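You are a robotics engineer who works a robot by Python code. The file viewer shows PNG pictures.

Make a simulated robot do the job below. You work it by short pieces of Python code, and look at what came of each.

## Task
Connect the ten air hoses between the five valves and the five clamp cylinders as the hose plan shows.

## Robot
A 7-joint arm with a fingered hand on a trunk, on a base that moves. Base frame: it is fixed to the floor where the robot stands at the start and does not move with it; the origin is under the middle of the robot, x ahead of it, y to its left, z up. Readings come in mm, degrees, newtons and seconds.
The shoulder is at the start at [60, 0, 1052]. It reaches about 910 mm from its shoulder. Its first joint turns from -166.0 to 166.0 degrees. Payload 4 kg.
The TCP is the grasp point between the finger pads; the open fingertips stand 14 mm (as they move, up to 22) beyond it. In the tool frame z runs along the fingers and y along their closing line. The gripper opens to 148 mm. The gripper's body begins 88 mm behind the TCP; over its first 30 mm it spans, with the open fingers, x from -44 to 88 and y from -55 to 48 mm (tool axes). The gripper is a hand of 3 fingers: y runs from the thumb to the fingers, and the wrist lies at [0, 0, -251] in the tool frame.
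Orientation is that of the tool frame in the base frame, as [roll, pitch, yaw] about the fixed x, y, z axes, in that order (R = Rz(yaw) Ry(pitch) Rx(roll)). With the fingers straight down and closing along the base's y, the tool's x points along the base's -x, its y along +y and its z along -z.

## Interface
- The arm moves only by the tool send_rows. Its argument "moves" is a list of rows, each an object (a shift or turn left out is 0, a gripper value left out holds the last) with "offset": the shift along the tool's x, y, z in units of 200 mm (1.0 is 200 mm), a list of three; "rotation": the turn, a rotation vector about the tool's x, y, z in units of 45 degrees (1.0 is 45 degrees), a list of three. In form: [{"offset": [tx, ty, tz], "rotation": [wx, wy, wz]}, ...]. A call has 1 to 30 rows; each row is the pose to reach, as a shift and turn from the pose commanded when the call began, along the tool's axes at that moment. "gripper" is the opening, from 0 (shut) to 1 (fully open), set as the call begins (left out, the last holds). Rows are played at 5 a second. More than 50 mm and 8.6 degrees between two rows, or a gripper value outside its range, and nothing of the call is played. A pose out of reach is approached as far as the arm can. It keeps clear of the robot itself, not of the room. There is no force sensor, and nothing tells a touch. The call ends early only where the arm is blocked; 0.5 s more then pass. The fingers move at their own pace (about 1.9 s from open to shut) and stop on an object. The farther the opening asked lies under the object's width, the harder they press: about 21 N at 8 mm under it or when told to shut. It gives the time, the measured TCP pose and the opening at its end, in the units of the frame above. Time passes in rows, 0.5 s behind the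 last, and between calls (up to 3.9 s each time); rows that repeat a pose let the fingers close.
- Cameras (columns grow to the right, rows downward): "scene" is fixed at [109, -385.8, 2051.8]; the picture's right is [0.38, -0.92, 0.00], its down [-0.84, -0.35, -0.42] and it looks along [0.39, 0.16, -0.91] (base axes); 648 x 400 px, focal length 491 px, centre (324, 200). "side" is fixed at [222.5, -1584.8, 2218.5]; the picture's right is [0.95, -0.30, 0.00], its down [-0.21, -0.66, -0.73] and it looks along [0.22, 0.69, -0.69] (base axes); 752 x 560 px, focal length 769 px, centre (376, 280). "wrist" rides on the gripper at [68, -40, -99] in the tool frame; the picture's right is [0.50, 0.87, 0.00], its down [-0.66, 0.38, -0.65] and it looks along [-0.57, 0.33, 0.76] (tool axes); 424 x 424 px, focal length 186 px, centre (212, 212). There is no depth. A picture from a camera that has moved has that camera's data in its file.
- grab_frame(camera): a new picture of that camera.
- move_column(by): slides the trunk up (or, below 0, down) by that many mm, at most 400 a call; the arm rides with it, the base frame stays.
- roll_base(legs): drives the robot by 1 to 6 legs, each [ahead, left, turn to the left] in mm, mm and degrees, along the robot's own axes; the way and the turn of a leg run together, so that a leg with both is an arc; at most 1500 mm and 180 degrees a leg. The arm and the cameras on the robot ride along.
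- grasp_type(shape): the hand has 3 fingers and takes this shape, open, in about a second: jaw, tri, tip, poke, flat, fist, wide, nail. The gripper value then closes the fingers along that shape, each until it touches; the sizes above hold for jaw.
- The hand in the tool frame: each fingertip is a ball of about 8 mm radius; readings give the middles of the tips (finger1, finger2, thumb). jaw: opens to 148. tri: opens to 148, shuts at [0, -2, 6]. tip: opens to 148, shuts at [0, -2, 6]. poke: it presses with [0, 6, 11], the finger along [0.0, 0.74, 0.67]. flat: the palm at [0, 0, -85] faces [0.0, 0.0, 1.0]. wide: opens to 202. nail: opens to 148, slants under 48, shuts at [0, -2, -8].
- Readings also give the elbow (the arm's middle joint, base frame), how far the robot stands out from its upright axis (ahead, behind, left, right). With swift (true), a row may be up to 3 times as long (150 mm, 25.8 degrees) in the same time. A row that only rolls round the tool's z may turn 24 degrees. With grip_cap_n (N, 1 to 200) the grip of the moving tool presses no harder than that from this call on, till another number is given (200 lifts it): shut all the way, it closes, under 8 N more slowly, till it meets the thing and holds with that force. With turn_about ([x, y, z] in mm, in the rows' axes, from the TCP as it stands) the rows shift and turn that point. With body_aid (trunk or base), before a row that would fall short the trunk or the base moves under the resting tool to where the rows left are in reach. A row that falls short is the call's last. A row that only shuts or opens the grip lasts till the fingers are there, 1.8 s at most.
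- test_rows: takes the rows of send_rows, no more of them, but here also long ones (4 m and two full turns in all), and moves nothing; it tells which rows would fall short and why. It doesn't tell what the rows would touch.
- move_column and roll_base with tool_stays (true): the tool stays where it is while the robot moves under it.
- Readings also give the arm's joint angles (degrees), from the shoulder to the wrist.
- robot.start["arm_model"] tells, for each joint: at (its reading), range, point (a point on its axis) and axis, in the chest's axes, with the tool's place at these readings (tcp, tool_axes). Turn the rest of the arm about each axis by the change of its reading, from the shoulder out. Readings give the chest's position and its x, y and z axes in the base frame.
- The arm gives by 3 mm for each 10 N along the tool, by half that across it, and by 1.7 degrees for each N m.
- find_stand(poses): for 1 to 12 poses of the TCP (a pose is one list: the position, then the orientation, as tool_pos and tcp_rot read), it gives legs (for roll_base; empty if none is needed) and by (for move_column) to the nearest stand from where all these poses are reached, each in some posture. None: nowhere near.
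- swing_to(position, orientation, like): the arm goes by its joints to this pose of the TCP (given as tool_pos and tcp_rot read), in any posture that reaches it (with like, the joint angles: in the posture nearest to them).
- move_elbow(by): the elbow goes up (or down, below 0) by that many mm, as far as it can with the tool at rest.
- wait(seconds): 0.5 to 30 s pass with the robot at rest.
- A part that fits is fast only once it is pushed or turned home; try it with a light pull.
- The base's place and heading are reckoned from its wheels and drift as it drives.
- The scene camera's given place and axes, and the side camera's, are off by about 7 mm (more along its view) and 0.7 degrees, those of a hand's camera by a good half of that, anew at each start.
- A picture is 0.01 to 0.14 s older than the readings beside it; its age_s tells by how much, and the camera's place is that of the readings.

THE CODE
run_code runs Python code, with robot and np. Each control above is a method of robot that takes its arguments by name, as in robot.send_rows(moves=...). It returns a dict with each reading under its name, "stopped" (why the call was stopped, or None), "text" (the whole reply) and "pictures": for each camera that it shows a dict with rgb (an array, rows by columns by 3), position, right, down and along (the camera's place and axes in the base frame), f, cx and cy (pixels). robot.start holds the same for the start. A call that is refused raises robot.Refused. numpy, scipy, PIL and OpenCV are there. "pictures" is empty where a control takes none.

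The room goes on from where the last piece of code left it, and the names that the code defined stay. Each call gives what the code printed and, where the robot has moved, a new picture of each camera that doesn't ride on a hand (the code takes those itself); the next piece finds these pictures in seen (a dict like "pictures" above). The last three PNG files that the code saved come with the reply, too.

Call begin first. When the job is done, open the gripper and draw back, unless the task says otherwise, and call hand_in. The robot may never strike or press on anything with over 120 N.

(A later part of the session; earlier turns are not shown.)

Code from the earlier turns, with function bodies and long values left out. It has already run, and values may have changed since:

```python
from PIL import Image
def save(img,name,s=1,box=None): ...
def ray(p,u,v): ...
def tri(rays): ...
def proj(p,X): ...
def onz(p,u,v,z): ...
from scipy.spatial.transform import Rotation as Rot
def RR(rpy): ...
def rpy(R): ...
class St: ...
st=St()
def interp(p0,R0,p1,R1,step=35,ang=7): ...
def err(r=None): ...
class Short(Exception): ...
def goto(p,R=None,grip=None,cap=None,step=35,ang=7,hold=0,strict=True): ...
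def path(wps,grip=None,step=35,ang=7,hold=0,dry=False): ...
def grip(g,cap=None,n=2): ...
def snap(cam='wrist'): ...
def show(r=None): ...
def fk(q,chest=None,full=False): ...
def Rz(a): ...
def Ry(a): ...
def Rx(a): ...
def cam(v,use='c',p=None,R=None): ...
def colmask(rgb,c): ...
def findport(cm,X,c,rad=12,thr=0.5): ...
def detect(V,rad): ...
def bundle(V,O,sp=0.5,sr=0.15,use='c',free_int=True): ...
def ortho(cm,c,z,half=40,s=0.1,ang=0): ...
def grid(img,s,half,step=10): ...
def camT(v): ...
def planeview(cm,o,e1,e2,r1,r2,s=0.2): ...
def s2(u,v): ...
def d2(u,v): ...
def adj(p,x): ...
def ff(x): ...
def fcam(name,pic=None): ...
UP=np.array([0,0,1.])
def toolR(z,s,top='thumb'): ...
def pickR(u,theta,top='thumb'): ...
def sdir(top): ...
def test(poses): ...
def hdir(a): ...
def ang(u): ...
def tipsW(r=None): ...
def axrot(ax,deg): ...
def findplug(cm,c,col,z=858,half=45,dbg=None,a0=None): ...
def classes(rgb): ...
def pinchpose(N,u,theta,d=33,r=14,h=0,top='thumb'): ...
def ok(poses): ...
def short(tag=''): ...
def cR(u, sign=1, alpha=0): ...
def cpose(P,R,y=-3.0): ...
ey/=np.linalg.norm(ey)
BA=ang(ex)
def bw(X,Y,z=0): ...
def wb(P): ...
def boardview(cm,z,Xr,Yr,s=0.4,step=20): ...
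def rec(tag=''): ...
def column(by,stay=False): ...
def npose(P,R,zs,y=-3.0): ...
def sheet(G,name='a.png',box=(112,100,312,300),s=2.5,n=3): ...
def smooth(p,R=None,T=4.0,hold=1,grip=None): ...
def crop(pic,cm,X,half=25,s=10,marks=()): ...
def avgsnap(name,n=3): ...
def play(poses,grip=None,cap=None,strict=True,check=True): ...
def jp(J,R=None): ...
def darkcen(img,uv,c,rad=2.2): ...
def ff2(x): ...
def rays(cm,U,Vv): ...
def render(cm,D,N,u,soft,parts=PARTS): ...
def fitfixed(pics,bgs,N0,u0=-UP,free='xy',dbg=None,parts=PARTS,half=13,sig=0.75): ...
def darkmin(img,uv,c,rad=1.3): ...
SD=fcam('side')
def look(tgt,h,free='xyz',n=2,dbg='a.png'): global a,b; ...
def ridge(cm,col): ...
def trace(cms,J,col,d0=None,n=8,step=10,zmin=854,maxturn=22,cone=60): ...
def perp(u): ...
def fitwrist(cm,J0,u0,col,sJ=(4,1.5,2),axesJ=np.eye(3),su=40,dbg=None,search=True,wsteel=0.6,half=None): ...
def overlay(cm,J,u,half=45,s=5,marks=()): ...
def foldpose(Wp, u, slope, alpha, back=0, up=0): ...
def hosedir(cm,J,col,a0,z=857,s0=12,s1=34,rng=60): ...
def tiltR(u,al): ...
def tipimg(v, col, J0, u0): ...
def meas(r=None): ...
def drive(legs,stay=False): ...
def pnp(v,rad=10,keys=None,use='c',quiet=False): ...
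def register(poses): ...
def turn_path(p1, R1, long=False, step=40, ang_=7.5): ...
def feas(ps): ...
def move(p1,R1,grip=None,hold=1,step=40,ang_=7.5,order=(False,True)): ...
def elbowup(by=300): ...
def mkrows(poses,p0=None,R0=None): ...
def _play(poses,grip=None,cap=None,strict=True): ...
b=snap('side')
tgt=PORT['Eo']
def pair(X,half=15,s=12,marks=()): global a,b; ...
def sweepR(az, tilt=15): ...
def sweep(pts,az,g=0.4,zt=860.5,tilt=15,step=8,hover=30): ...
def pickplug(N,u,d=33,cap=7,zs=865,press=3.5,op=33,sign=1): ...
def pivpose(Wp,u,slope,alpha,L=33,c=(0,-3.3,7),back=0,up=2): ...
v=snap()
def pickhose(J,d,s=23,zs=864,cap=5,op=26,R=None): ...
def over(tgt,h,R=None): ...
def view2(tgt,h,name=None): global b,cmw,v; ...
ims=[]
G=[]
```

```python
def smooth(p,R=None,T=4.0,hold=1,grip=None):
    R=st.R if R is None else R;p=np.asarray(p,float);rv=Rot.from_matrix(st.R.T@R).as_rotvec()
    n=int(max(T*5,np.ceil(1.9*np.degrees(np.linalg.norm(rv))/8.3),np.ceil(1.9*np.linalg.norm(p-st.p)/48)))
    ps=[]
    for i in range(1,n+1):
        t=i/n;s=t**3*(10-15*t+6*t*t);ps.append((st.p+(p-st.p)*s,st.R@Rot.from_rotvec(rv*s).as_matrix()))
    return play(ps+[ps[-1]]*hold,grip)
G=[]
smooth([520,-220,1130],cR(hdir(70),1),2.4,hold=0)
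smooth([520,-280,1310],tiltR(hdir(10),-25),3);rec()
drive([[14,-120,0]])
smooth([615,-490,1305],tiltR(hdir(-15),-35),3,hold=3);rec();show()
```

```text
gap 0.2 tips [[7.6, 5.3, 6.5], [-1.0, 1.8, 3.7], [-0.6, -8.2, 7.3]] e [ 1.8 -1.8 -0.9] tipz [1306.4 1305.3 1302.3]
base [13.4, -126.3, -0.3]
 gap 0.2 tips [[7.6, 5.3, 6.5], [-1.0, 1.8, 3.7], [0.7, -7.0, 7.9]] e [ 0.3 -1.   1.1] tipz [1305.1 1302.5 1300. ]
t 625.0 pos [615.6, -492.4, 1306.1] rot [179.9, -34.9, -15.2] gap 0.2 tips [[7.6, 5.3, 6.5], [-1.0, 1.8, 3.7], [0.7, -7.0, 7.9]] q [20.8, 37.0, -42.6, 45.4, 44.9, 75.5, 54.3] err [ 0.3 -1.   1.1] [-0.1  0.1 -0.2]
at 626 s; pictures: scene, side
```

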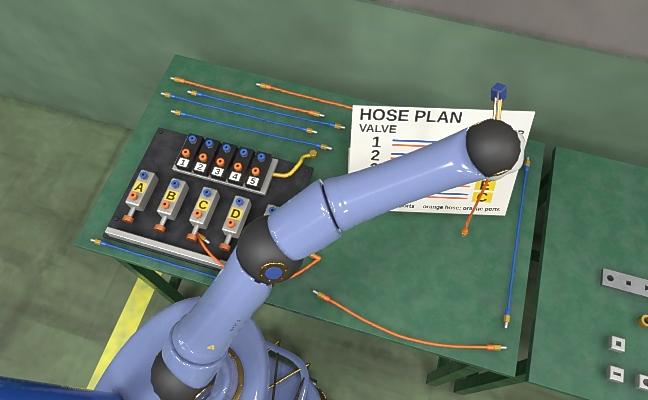

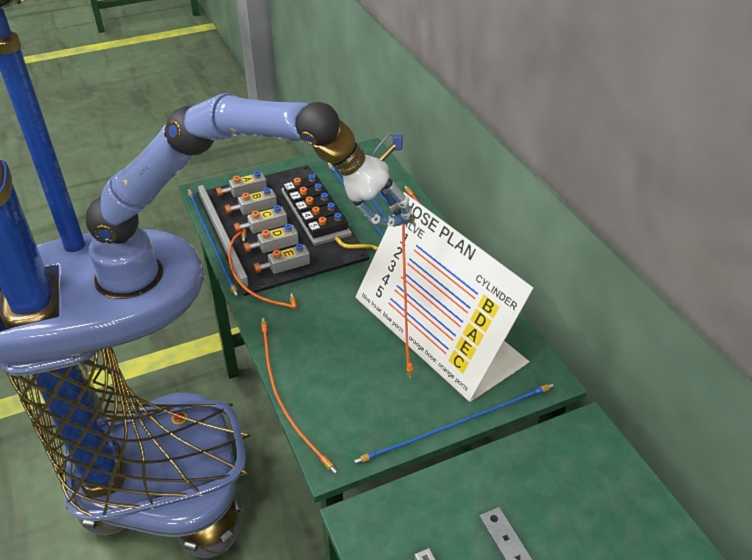

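```python
def follow(wps,step=18,ang_=6,hold=1):
    ps=[];p,R=st.p,st.R
    for q,Q in wps: ps+=interp(p,R,q,Q,step,ang_);p,R=np.asarray(q,float),Q
    return play(ps+ps[-1:]*hold)
Jf=np.array([600,-495,858.]);Dp=bw(-337,-395,858);dr=(Dp-Jf)/np.linalg.norm(Dp-Jf);L_=np.linalg.norm(Dp-Jf)-18;print(Dp,ang(dr),L_)
wps=[]
for ph,r_,yw,al in((84,425,10,-25),(72,395,45,-15),(58,375,80,-8),(42,365,115,0),(25,358,140,0),(12,L_+4,ang(dr),0),(5,L_,ang(dr),0)):
    wps.append((Jf+r_*(np.cos(np.radians(ph))*dr+np.sin(np.radians(ph))*UP),tiltR(hdir(yw),al)))
G=[]
follow(wps[:-1]);rec();
follow(wps[-1:],step=8,hold=3);rec()
sheet(G,box=(0,0,424,424),s=1.6)
```

```text
[ 280.6 -308.1  858. ] 149.65796192314588 352.05278847058975
 gap 0.2 tips [[7.2, 5.3, 7.5], [-2.2, 1.7, 4.3], [0.2, -8.5, 7.6]] e [0.8 1.9 0.4] tipz [924.9 928.1 924.8]
 gap 0.2 tips [[7.2, 5.3, 7.5], [-2.2, 1.7, 4.3], [0.2, -8.5, 7.6]] e [-1.1 -0.6  0.9] tipz [882.1 885.3 882. ]
at 644 s; pictures: scene, side, a.png
```

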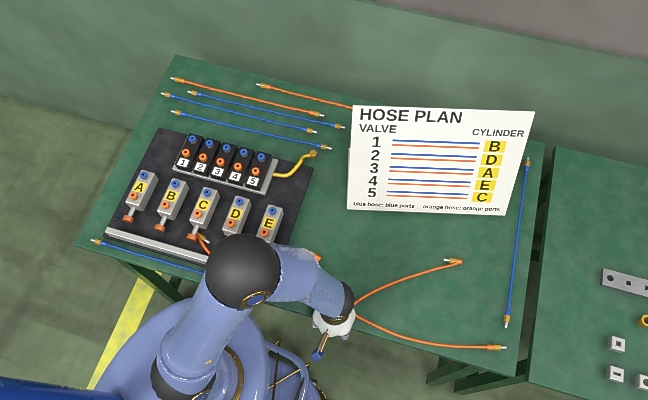

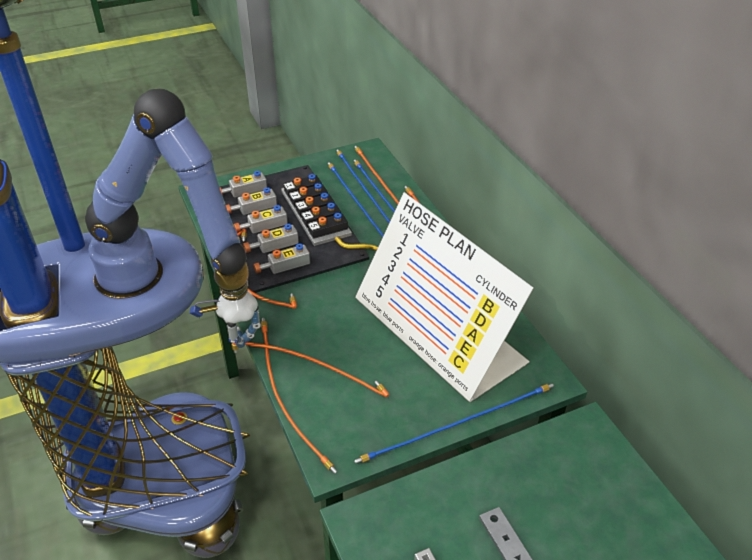

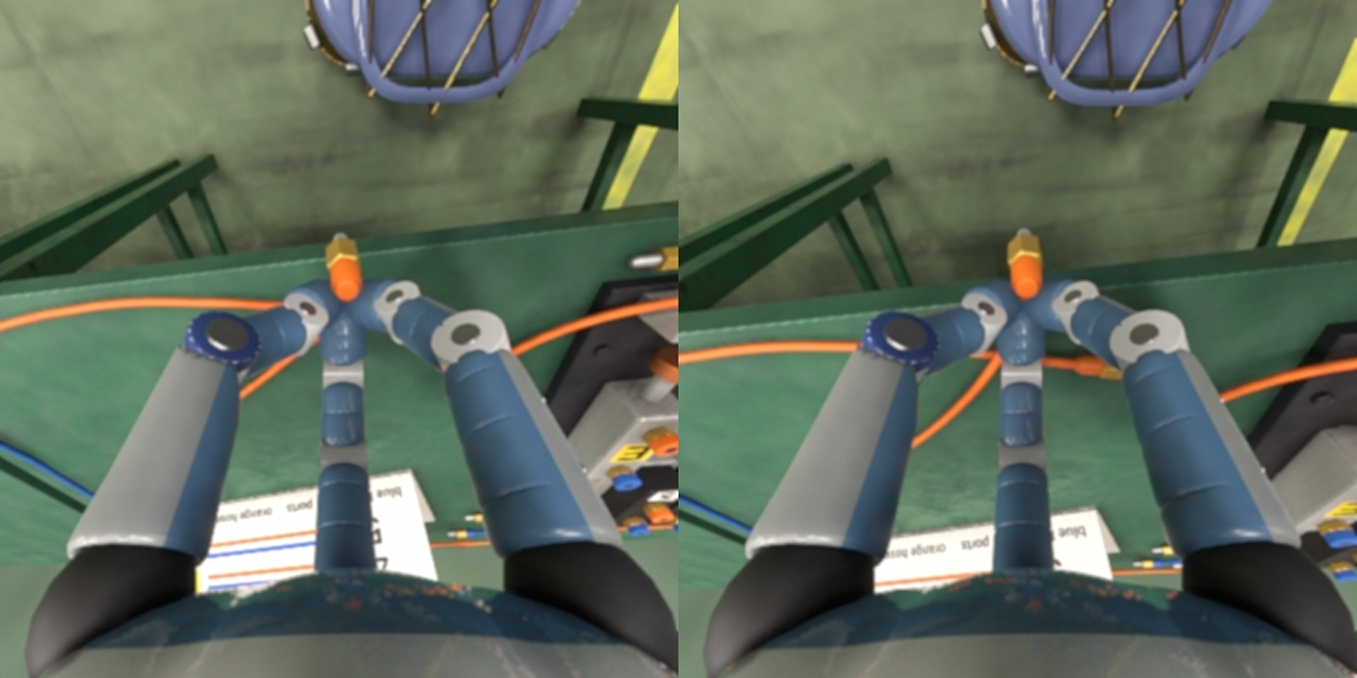

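```python
goto([st.p[0],st.p[1],868],step=5,hold=1);short()
grip(20/148,n=3)
goto(st.p+UP*45,grip=0.45,step=12,hold=3);v1=snap()
goto([300,-300,915],cR(hdir(70),1),hold=2);v2=snap();b=snap('side')
save(np.hstack([v1['rgb'],v2['rgb']]),'a.png',1.8)
```

```text
gap 0.2 tips [[5.6, 4.5, 5.8], [-2.2, 1.7, 4.3], [-0.7, -6.1, 6.8]] e [ 1.7 -0.5  1.7] tipz [863.9 865.4 862.9]
at 654 s; pictures: scene, side, a.png
```

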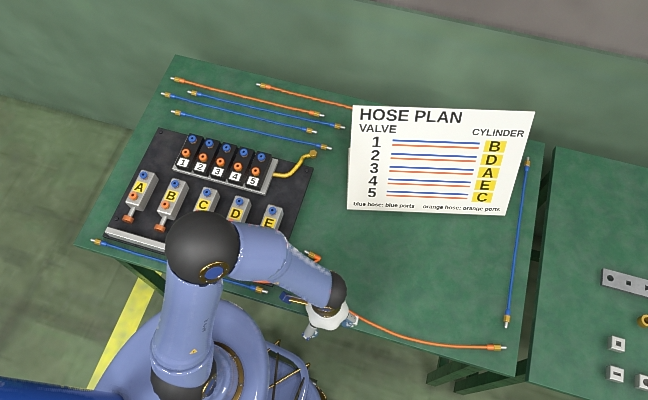

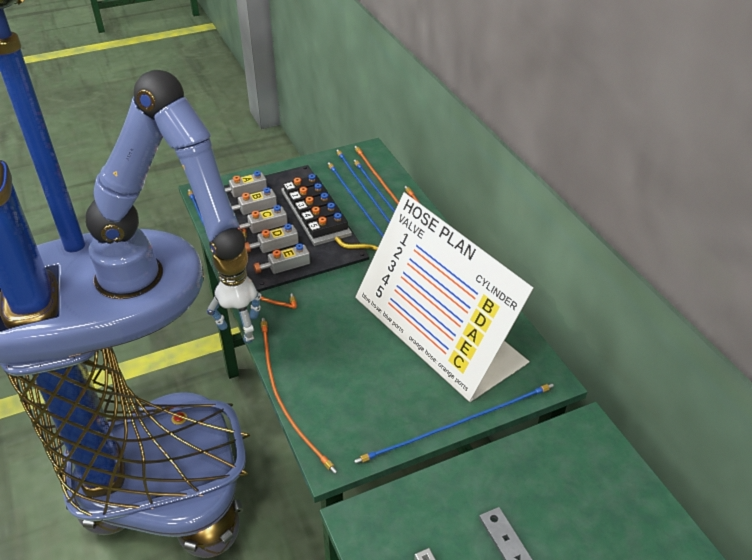

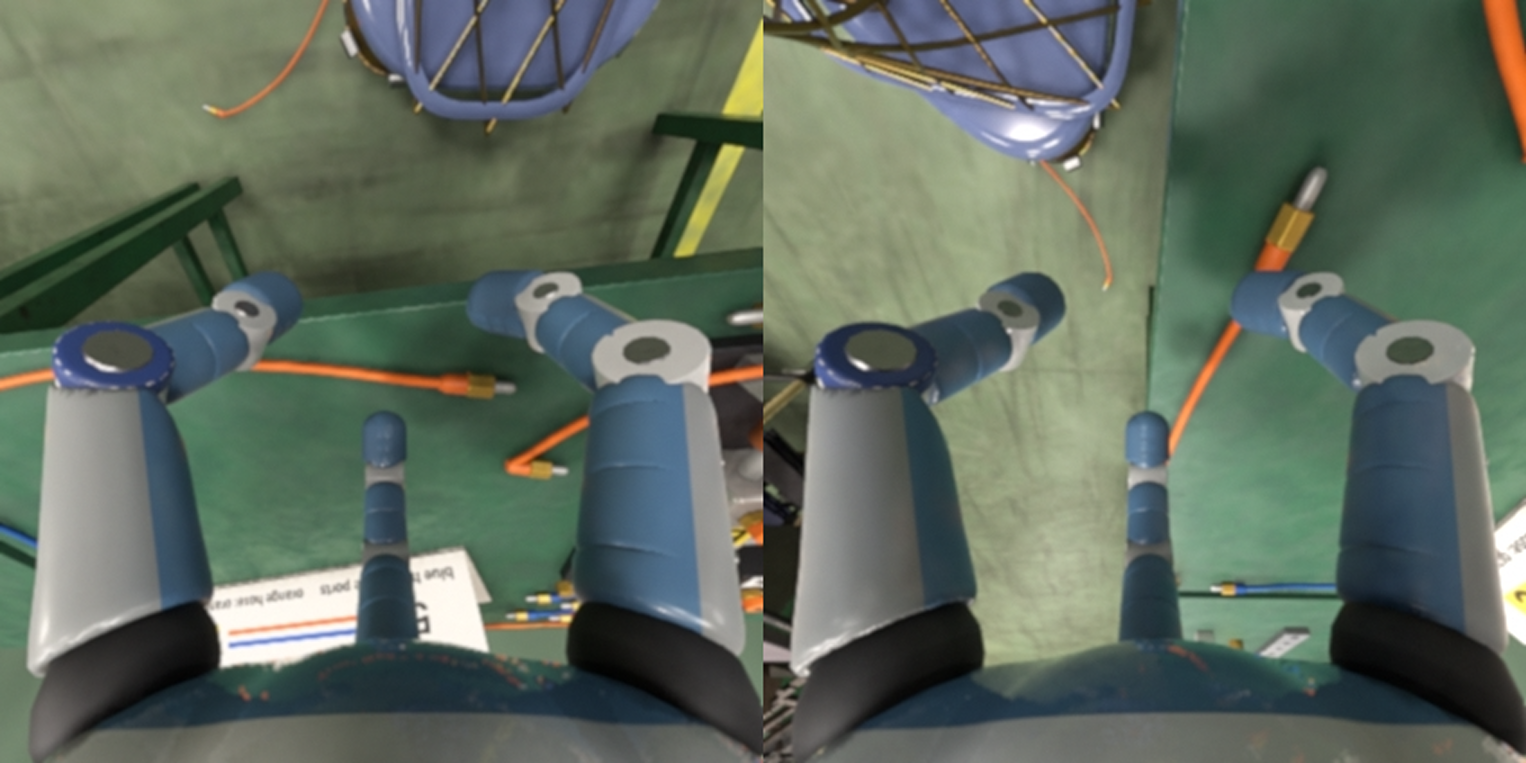

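```python
goto([200,-480,980],cR(hdir(70),1),grip=1.0,hold=2);v=snap();show()
save(v['rgb'],'a.png',2)
for n,(a_,b_) in dict(tip=(205,107),j=(222,113),m=(290,65),m2=(325,0)).items(): print(n,onz(cam(v1),a_/1.8,b_/1.8,5))
```

```text
t 656.5 pos [201.4, -481.3, 980.0] rot [-179.9, 0.1, 70.2] gap 147.1 tips [[71.0, 40.8, 5.9], [-70.6, 40.7, 6.4], [0.4, -82.1, 5.9]] q [30.0, 25.7, -47.2, 120.8, 26.9, 44.3, -74.5] err [ 1.1 -0.   0. ] [-0.1  0.1  0.2]
tip [ 249.2 -721.8    5. ]
j [ 260.3 -685.9    5. ]
m [ 179.7 -511.9    5. ]
m2 [  85.7 -424.7    5. ]
at 657 s; pictures: scene, side, a.png
```

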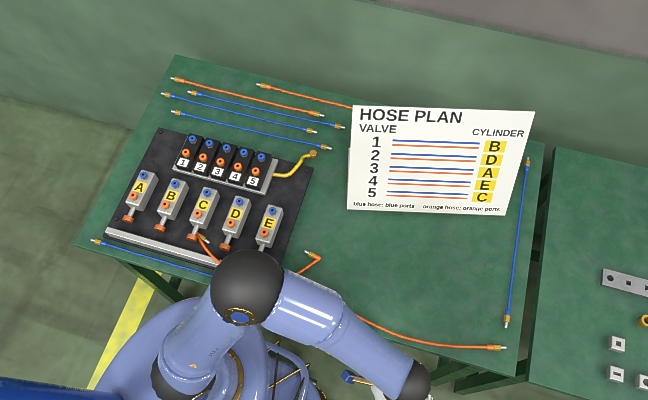

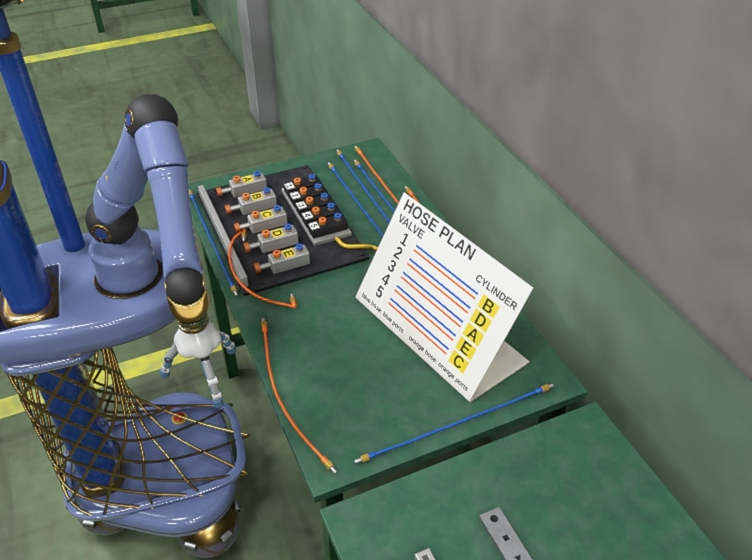

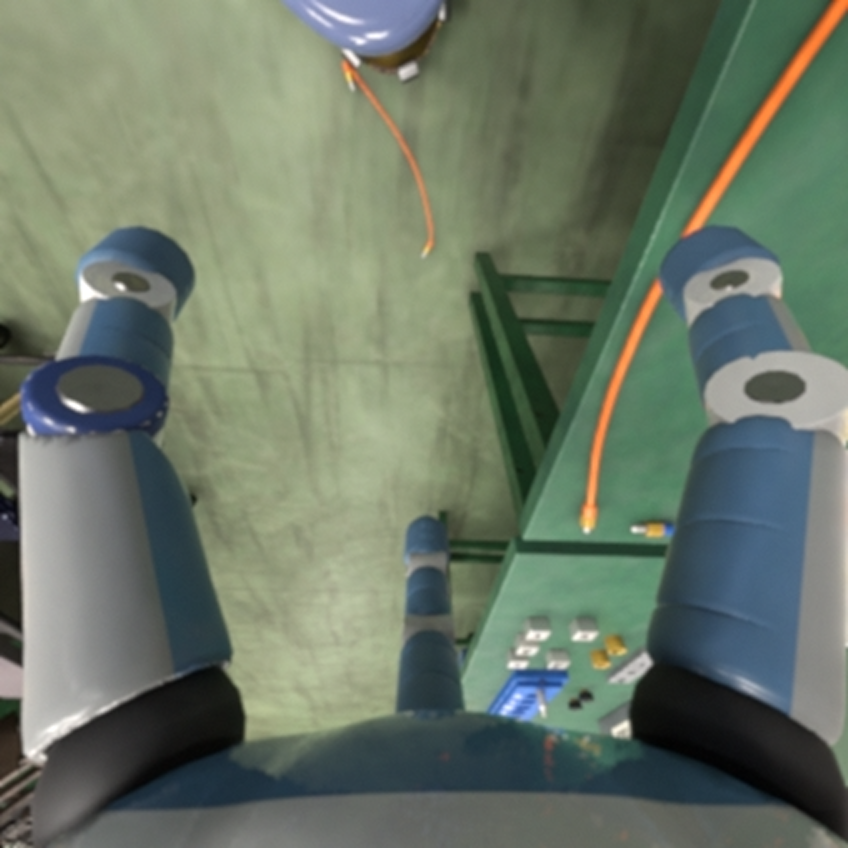

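```python
drive([[-18,160,0]])
move([70,-440,980],cR(hdir(90),1))
elbowup();column(-380);column(-195);show();print(st.last['elbow'])
goto([60,-450,200],cR(hdir(90),1),grip=0.6,hold=2);v=snap();show()
save(v['rgb'],'a.png',2)
o=findplug(cam(v),[45,-430],'o',z=6.5,half=70,dbg='b.png');print(o)
```

```text
base [-4.4, 36.0, -0.0]
t 669.1 pos [68.8, -443.2, 404.9] rot [179.9, 0.3, 90.1] gap 147.1 tips [[71.0, 40.8, 5.9], [-70.6, 40.7, 6.4], [0.4, -82.1, 5.9]] q [78.5, 32.2, -13.0, 99.3, 9.3, 49.3, -95.9] err [0. 0. 0.] [0. 0. 0.]
[88.7, -174.3, 837.5]
t 670.9 pos [59.6, -450.9, 199.9] rot [179.9, -0.1, 90.0] gap 89.4 tips [[45.2, 26.0, 7.7], [-45.2, 26.0, 6.0], [0.7, -54.8, 6.2]] q [84.3, 58.0, -7.0, 95.0, 13.1, 27.8, -99.8] err [-0.7  0.3 -0.1] [ 0.1 -0.1  0. ]
(array([  38.5, -421.9,    6.5]), array([ 0.4, -0.9,  0. ]), np.float64(517.2999303111619))
at 671 s; pictures: scene, side, a.png, b.png
```

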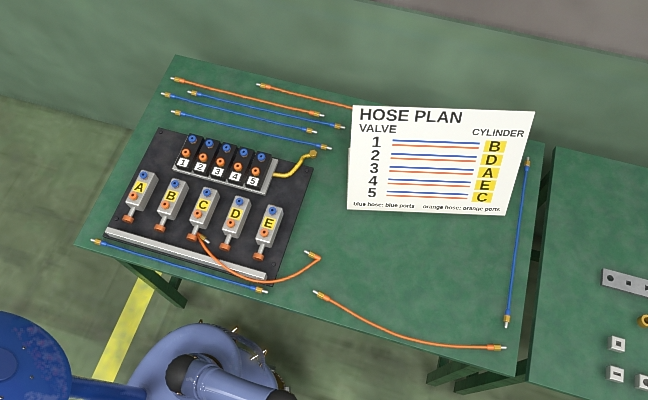

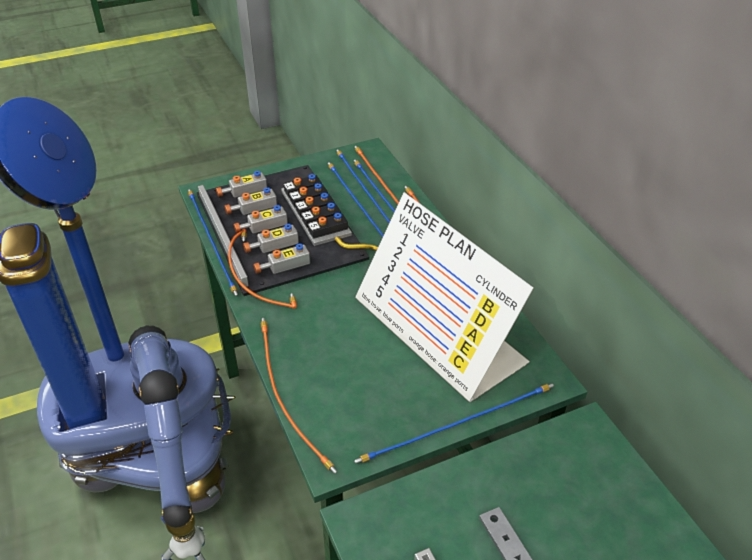

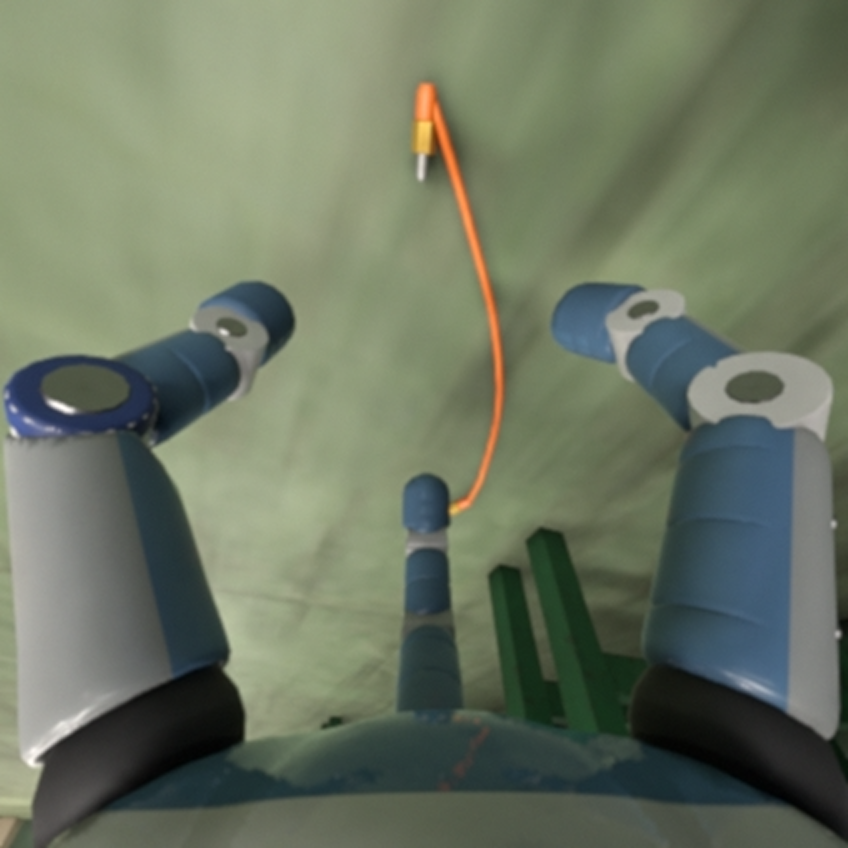

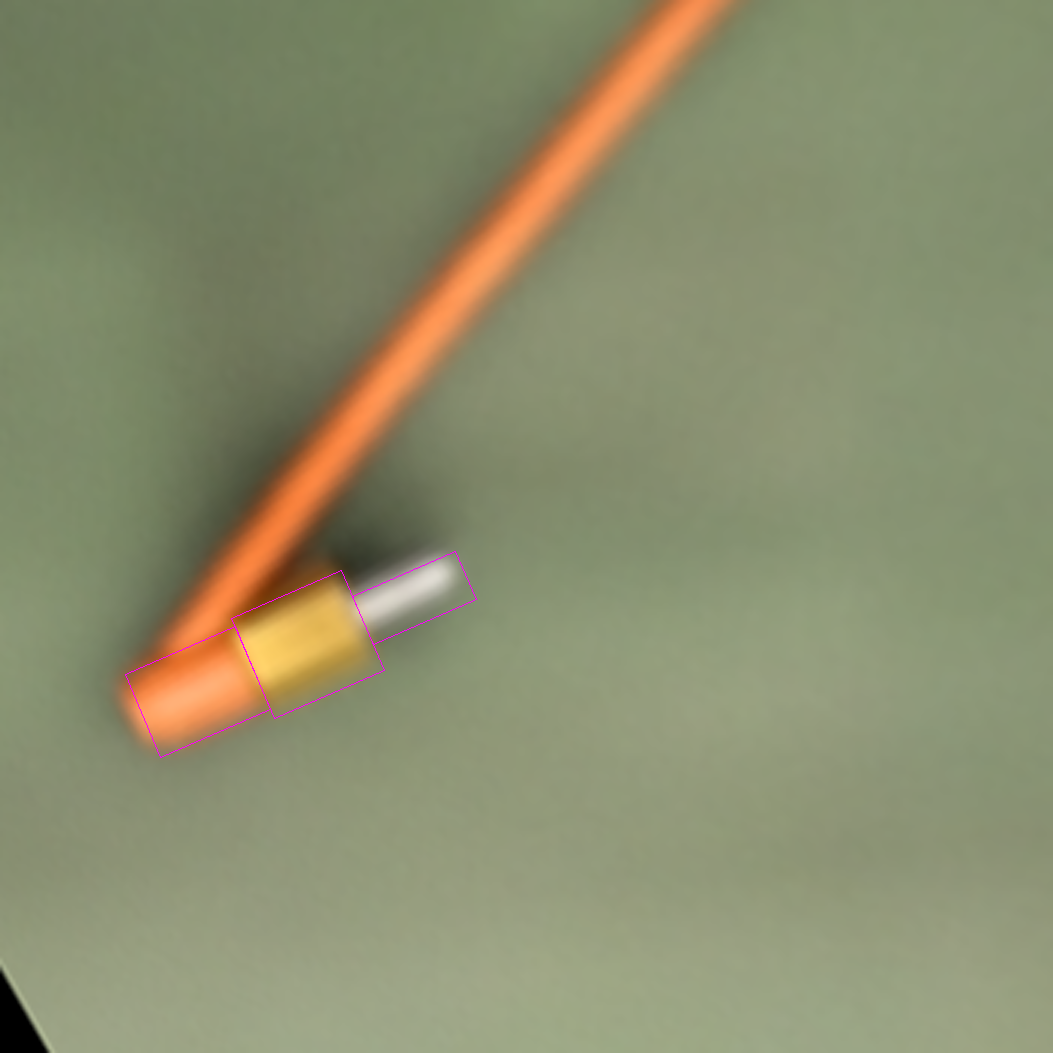

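```python
goto([50,-420,70],cR(hdir(100),1),hold=2);v=snap()
N,u,cst=findplug(cam(v),[30,-400],'o',z=6.5,half=45);print(N,ang(u),cst)
J=N-u*46.5;a0=ang(u)
sweep([J+hdir(a0+13)*57,J+hdir(a0+11)*48,J+hdir(a0+2)*42]+[J+hdir(a0-k)*37 for k in range(12,121,15)],az=20,zt=10.5)
goto([15,-390,70],cR(hdir(150),1),grip=0.5,hold=2);v=snap()
N,u,cst=findplug(cam(v),J+hdir(a0-140)*20,'o',z=6.5,half=45,dbg='b.png');print(N,ang(u),cst);show()
```

```text
[  39.9 -425.9    6.5] -65.97245491716654 506.62717851382774
[   6.7 -408.6    6.5] -119.1065607302932 372.3480864162784
t 682.6 pos [15.1, -388.5, 70.2] rot [-180.0, 0.0, 150.1] gap 73.8 tips [[37.7, 22.1, 6.0], [-38.0, 22.7, 4.5], [0.3, -45.0, 5.9]] q [97.7, 74.7, 2.8, 95.5, -16.1, 10.1, -141.3] err [-0.3  2.7  0.2] [-0.   0.   0.1]
at 683 s; pictures: scene, side, b.png
```

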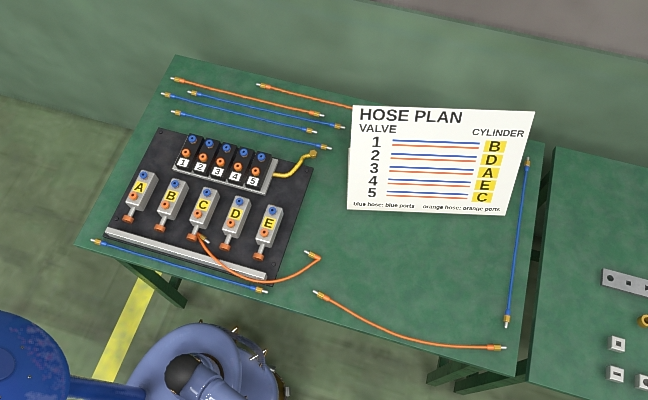

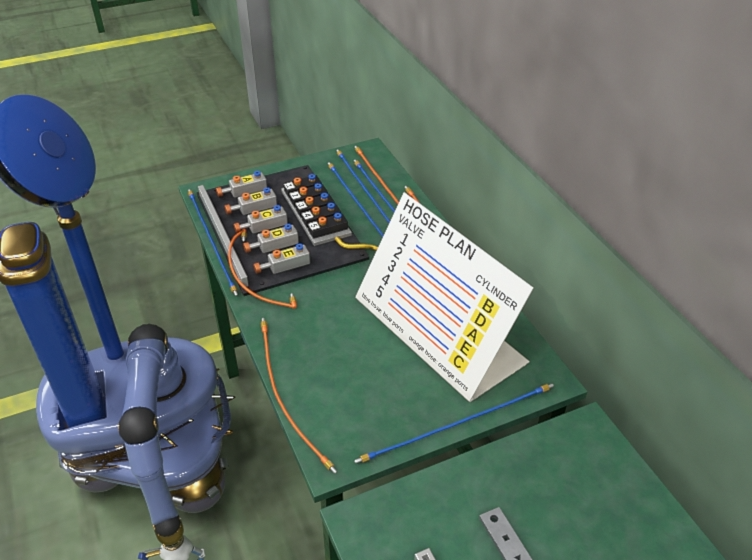

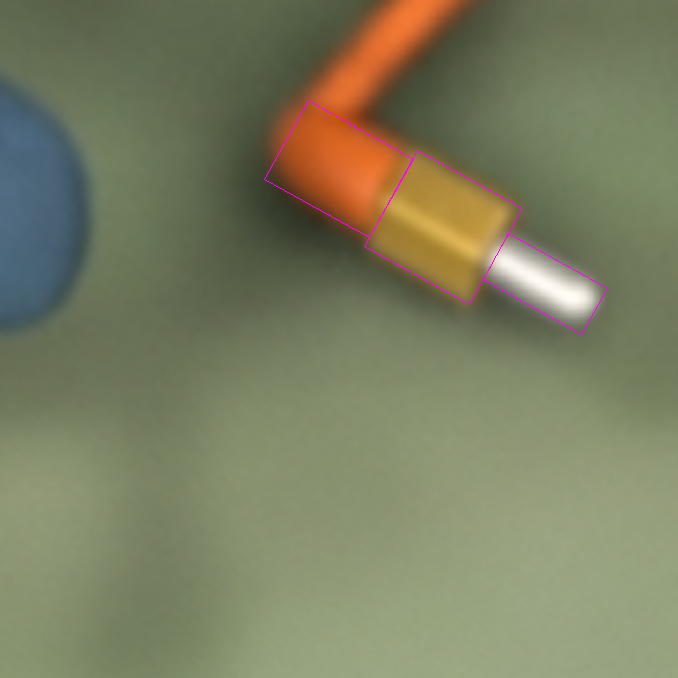

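```python
J=N-u*46.5;d,sc_=hosedir(cam(v),J,'o',140,z=5.5);print(ang(d),sc_)
G=[]
t=pickhose(J,d,s=25,zs=14.3);rec()
goto(t+UP*30,step=8);goto(t+[10,-25,110],step=15,hold=3);rec('up')
def held(v,col):
    # is there hose colour right between the fingertips?
    K=classes(v['rgb'])[col];uv=proj(camT(v),np.array([[x,-3,9.] for x in(10,13,16,19)]));return float(np.mean([K[int(b_)-4:int(b_)+5,int(a_)-5:int(a_)+6].max() for a_,b_ in uv]))
print(held(G[-1],'o'))
sheet(G,box=(137,80,297,240),s=3)
```

```text
136.43625230032671 0.9918141961097717
down gap 25.3 tips [[18.8, 10.7, 5.2], [-18.9, 10.9, 6.0], [-0.4, -20.9, 6.7]] e [0.2 3.1 1.6] tipz [10.8  9.8  9.2]
shut gap 0.2 tips [[9.1, 5.5, 9.1], [-7.8, 6.4, 8.7], [-0.5, -11.3, 8.5]] e [-1.   0.8  3.8] tipz [9.  9.3 9.7]
 gap 0.2 tips [[9.1, 5.5, 9.1], [-7.8, 6.4, 8.7], [-0.5, -11.3, 8.5]] e [-1.   0.8  3.8] tipz [9.  9.3 9.7]
up gap 0.2 tips [[7.8, 5.6, 8.1], [-7.8, 6.4, 8.7], [-0.5, -11.3, 8.5]] e [-0.3  2.5 -0.6] tipz [115.7 115.  115.2]
0.999855637550354
at 691 s; pictures: scene, side, a.png
```

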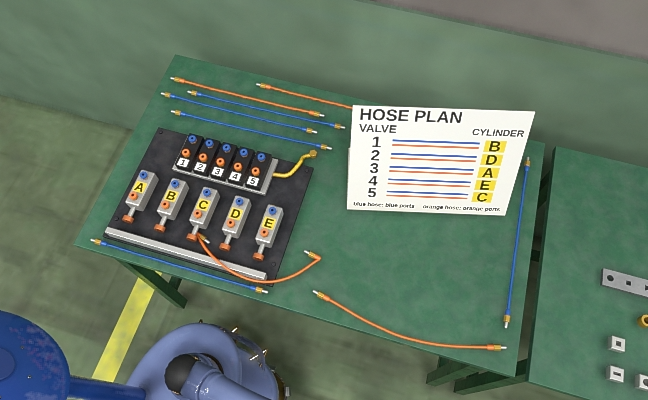

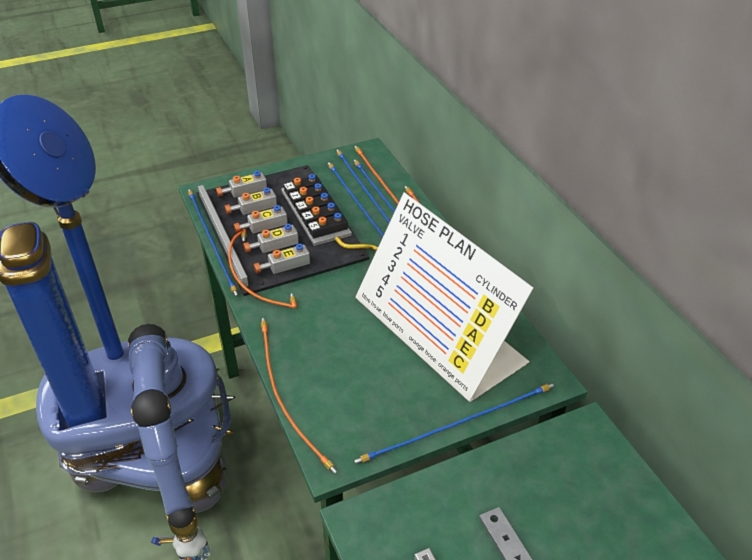

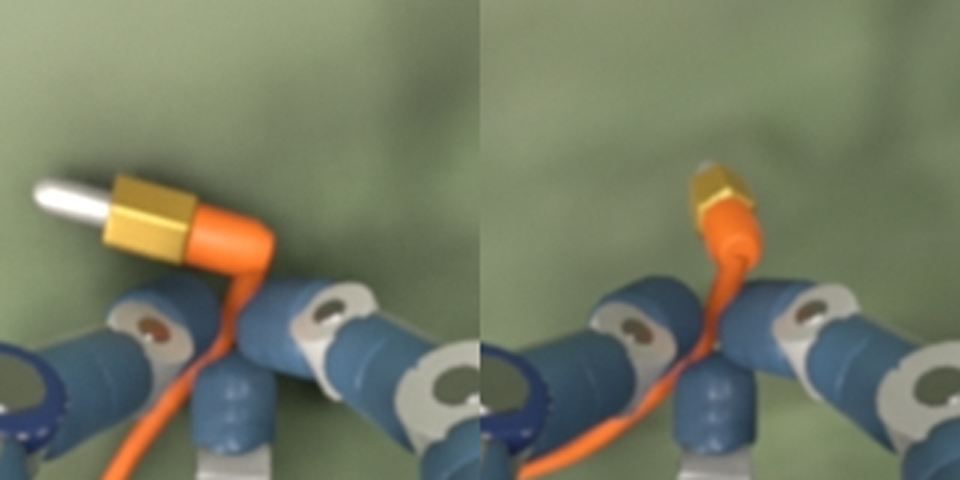

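```python
G=[]
smooth([90,-450,400],tiltR(hdir(60),-15),4);rec()
column(290);column(285);rec()
smooth([150,-420,1340],tiltR(hdir(-20),-25),4);rec()
smooth([520,-330,1325],tiltR(hdir(-10),-30),4);rec()
print([held(g,'o') for g in G])
```

```text
gap 0.2 tips [[7.8, 5.0, 8.4], [-6.5, 7.1, 7.8], [-0.5, -11.3, 8.5]] e [-0.2  0.4 -0.3] tipz [393.6 390.4 391.4]
 gap 0.2 tips [[7.8, 5.0, 8.4], [-6.3, 6.7, 7.9], [-0.5, -11.3, 8.5]] e [0. 0. 0.] tipz [967.4 964.2 965.2]
 gap 0.2 tips [[9.3, 5.8, 7.5], [-3.9, 6.4, 5.4], [-0.5, -11.3, 8.5]] e [0.1 1.7 0. ] tipz [1337.1 1333.5 1332. ]
 gap 0.2 tips [[7.9, 5.4, 7.8], [-3.9, 6.4, 5.4], [-0.5, -11.3, 8.5]] e [ 1.3  3.9 -0.3] tipz [1321.9 1318.1 1317.1]
[0.9998564720153809, 0.9998652935028076, 0.5971635580062866, 0.4121420383453369]
at 722 s; pictures: scene, side
```

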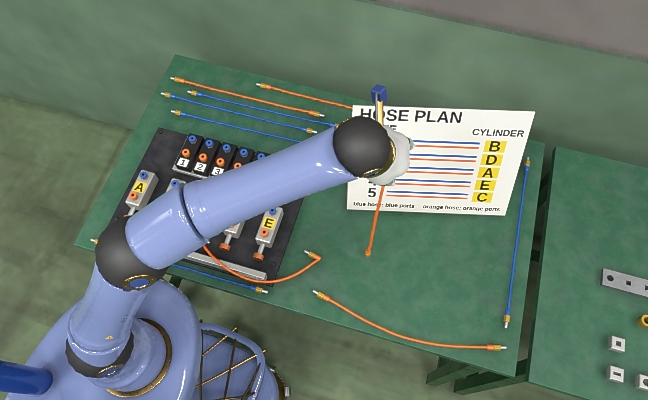

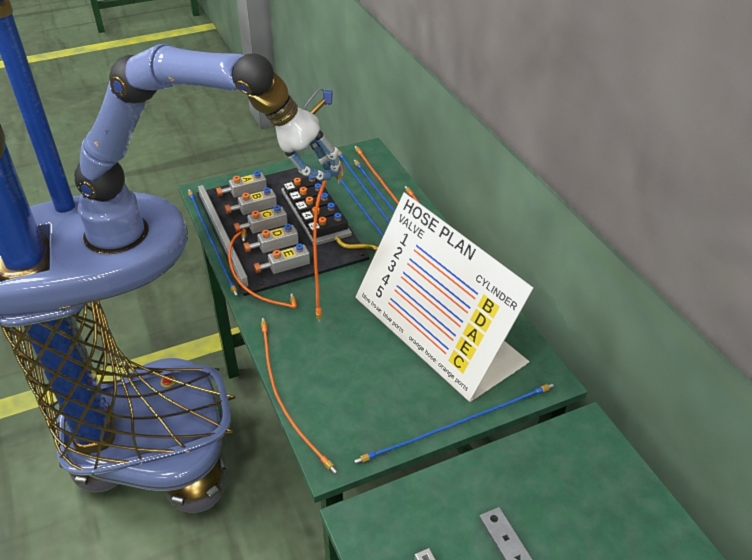

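```python
G=[]
drive([[18,-160,0]])
Jf=np.array([540,-540,858.]);Dp=bw(-100,-275,858);dr=(Dp-Jf)/np.linalg.norm(Dp-Jf);L_=np.linalg.norm(Dp-Jf);print(Dp,ang(dr),L_)
smooth([575,-545,1290],tiltR(hdir(-10),-30),2.4)
wps=[]
for ph,r_,yw,al in((84,415,10,-25),(72,392,40,-15),(58,378,70,-8),(42,375,90,0),(25,380,BA+90,0)):
    wps.append((Jf+r_*(np.cos(np.radians(ph))*dr+np.sin(np.radians(ph))*UP),tiltR(hdir(yw),al)))
R=cR(ey,1)
follow(wps+[(bw(-100,-240,935),R)],hold=4);rec()
J_,u_,q,im=fitwrist(camT(G[-1]),[24,-4,8],[0,0,1],'o',su=20);print(J_,u_,q,wb(st.p+st.R@(J_+46*u_)))
sheet(G,box=(0,0,424,424),s=1.6)
```

```text
base [13.3, -121.3, 0.1]
[ 502.3 -161.6  858. ] 95.69619511314214 380.28396845356485
 gap 0.2 tips [[7.9, 5.4, 7.8], [-4.6, 5.7, 5.9], [-0.5, -11.3, 8.5]] e [-0.1 -2.1  0.1] tipz [927.3 929.2 926.6]
[22.1 -9.2  7.7] [-0.1  0.1  1. ] {'g': 0.62, 'c': 0.93, 's': 0.01} [-106.3 -220.6  881.5]
at 743 s; pictures: scene, side, a.png
```

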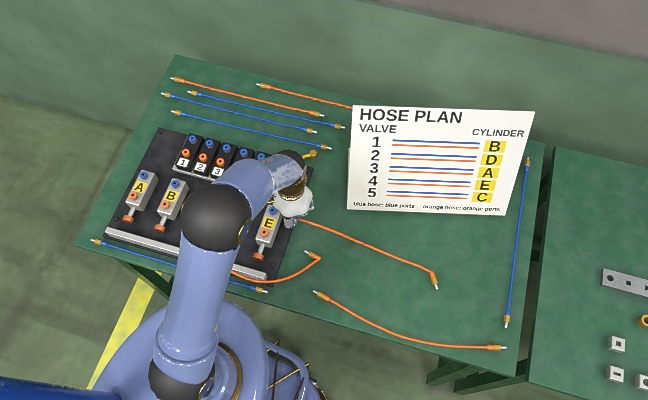

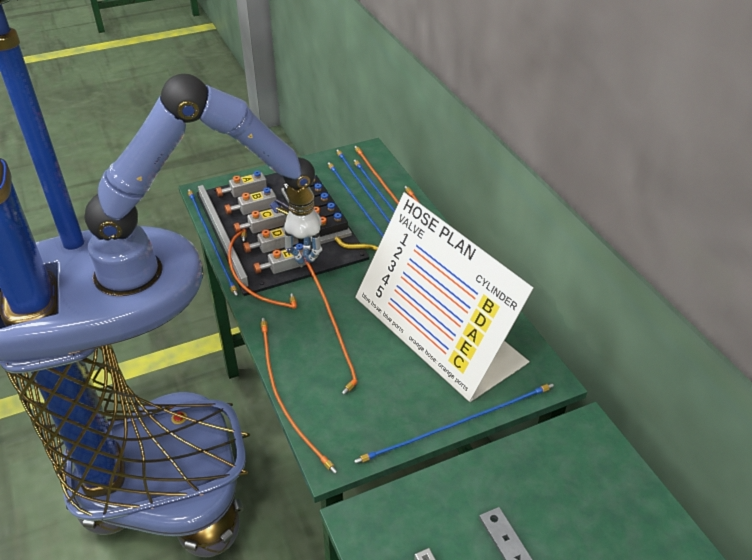

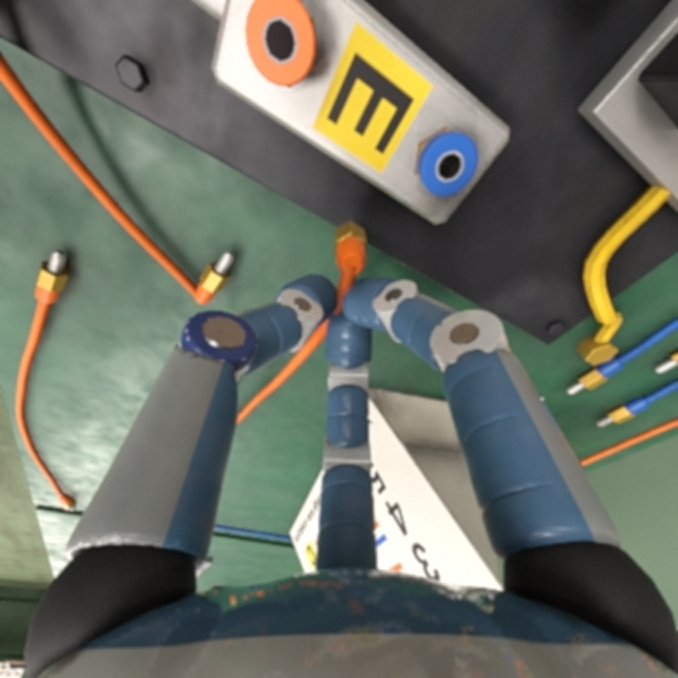

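```python
import inspect, time
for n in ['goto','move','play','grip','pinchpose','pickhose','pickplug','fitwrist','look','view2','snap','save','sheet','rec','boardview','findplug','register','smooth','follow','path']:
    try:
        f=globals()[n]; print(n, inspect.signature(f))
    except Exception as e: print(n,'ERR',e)
v=snap('wrist'); print(type(v), v.keys() if isinstance(v,dict) else '')
print(st.p, st.R)
```

```text
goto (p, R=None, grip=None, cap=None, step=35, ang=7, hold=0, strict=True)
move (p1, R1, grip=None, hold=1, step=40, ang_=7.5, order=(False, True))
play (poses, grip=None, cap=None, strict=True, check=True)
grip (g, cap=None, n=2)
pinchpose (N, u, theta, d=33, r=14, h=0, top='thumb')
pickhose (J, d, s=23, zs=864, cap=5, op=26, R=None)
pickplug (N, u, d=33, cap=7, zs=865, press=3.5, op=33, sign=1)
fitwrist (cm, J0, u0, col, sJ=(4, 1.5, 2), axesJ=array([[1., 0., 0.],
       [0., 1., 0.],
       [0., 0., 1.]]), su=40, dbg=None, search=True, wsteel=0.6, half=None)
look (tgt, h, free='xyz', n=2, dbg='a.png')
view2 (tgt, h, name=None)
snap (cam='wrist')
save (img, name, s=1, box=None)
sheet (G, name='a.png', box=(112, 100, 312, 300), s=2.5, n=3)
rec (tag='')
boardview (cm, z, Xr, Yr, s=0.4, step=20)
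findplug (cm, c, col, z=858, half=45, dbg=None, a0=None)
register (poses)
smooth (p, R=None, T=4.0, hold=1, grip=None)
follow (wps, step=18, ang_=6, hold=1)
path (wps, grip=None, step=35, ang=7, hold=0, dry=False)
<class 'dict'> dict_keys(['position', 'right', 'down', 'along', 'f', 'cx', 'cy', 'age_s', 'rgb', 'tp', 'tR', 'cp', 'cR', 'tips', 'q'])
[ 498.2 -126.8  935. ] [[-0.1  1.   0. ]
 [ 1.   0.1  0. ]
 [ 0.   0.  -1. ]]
at 747 s; pictures: none, as the robot has not moved
```

```python
print(v['tips'], v['q'], v['tp'])
print((np.array(v['tips'])-v['tp'])@v['tR'] if not isinstance(v['tips'],dict) else '')
save(v['rgb'],'a.png',2)
sc=snap('scene'); save(sc['rgb'],'b.png',2)
sd=snap('side'); save(sd['rgb'],'c.png',1.6)
```

```text
[[  7.9   5.4   7.8]
 [ -4.6   5.7   5.9]
 [ -0.5 -11.3   8.5]] [6.7, 31.1, 6.9, 112.7, -6.3, 36.5, -1.8] [ 498.2 -128.9  935.1]
[[ 190.7 -474.1  925.8]
 [ 192.4 -486.5  927.7]
 [ 175.  -484.3  925.2]]
at 747 s; pictures: a.png, b.png, c.png
```

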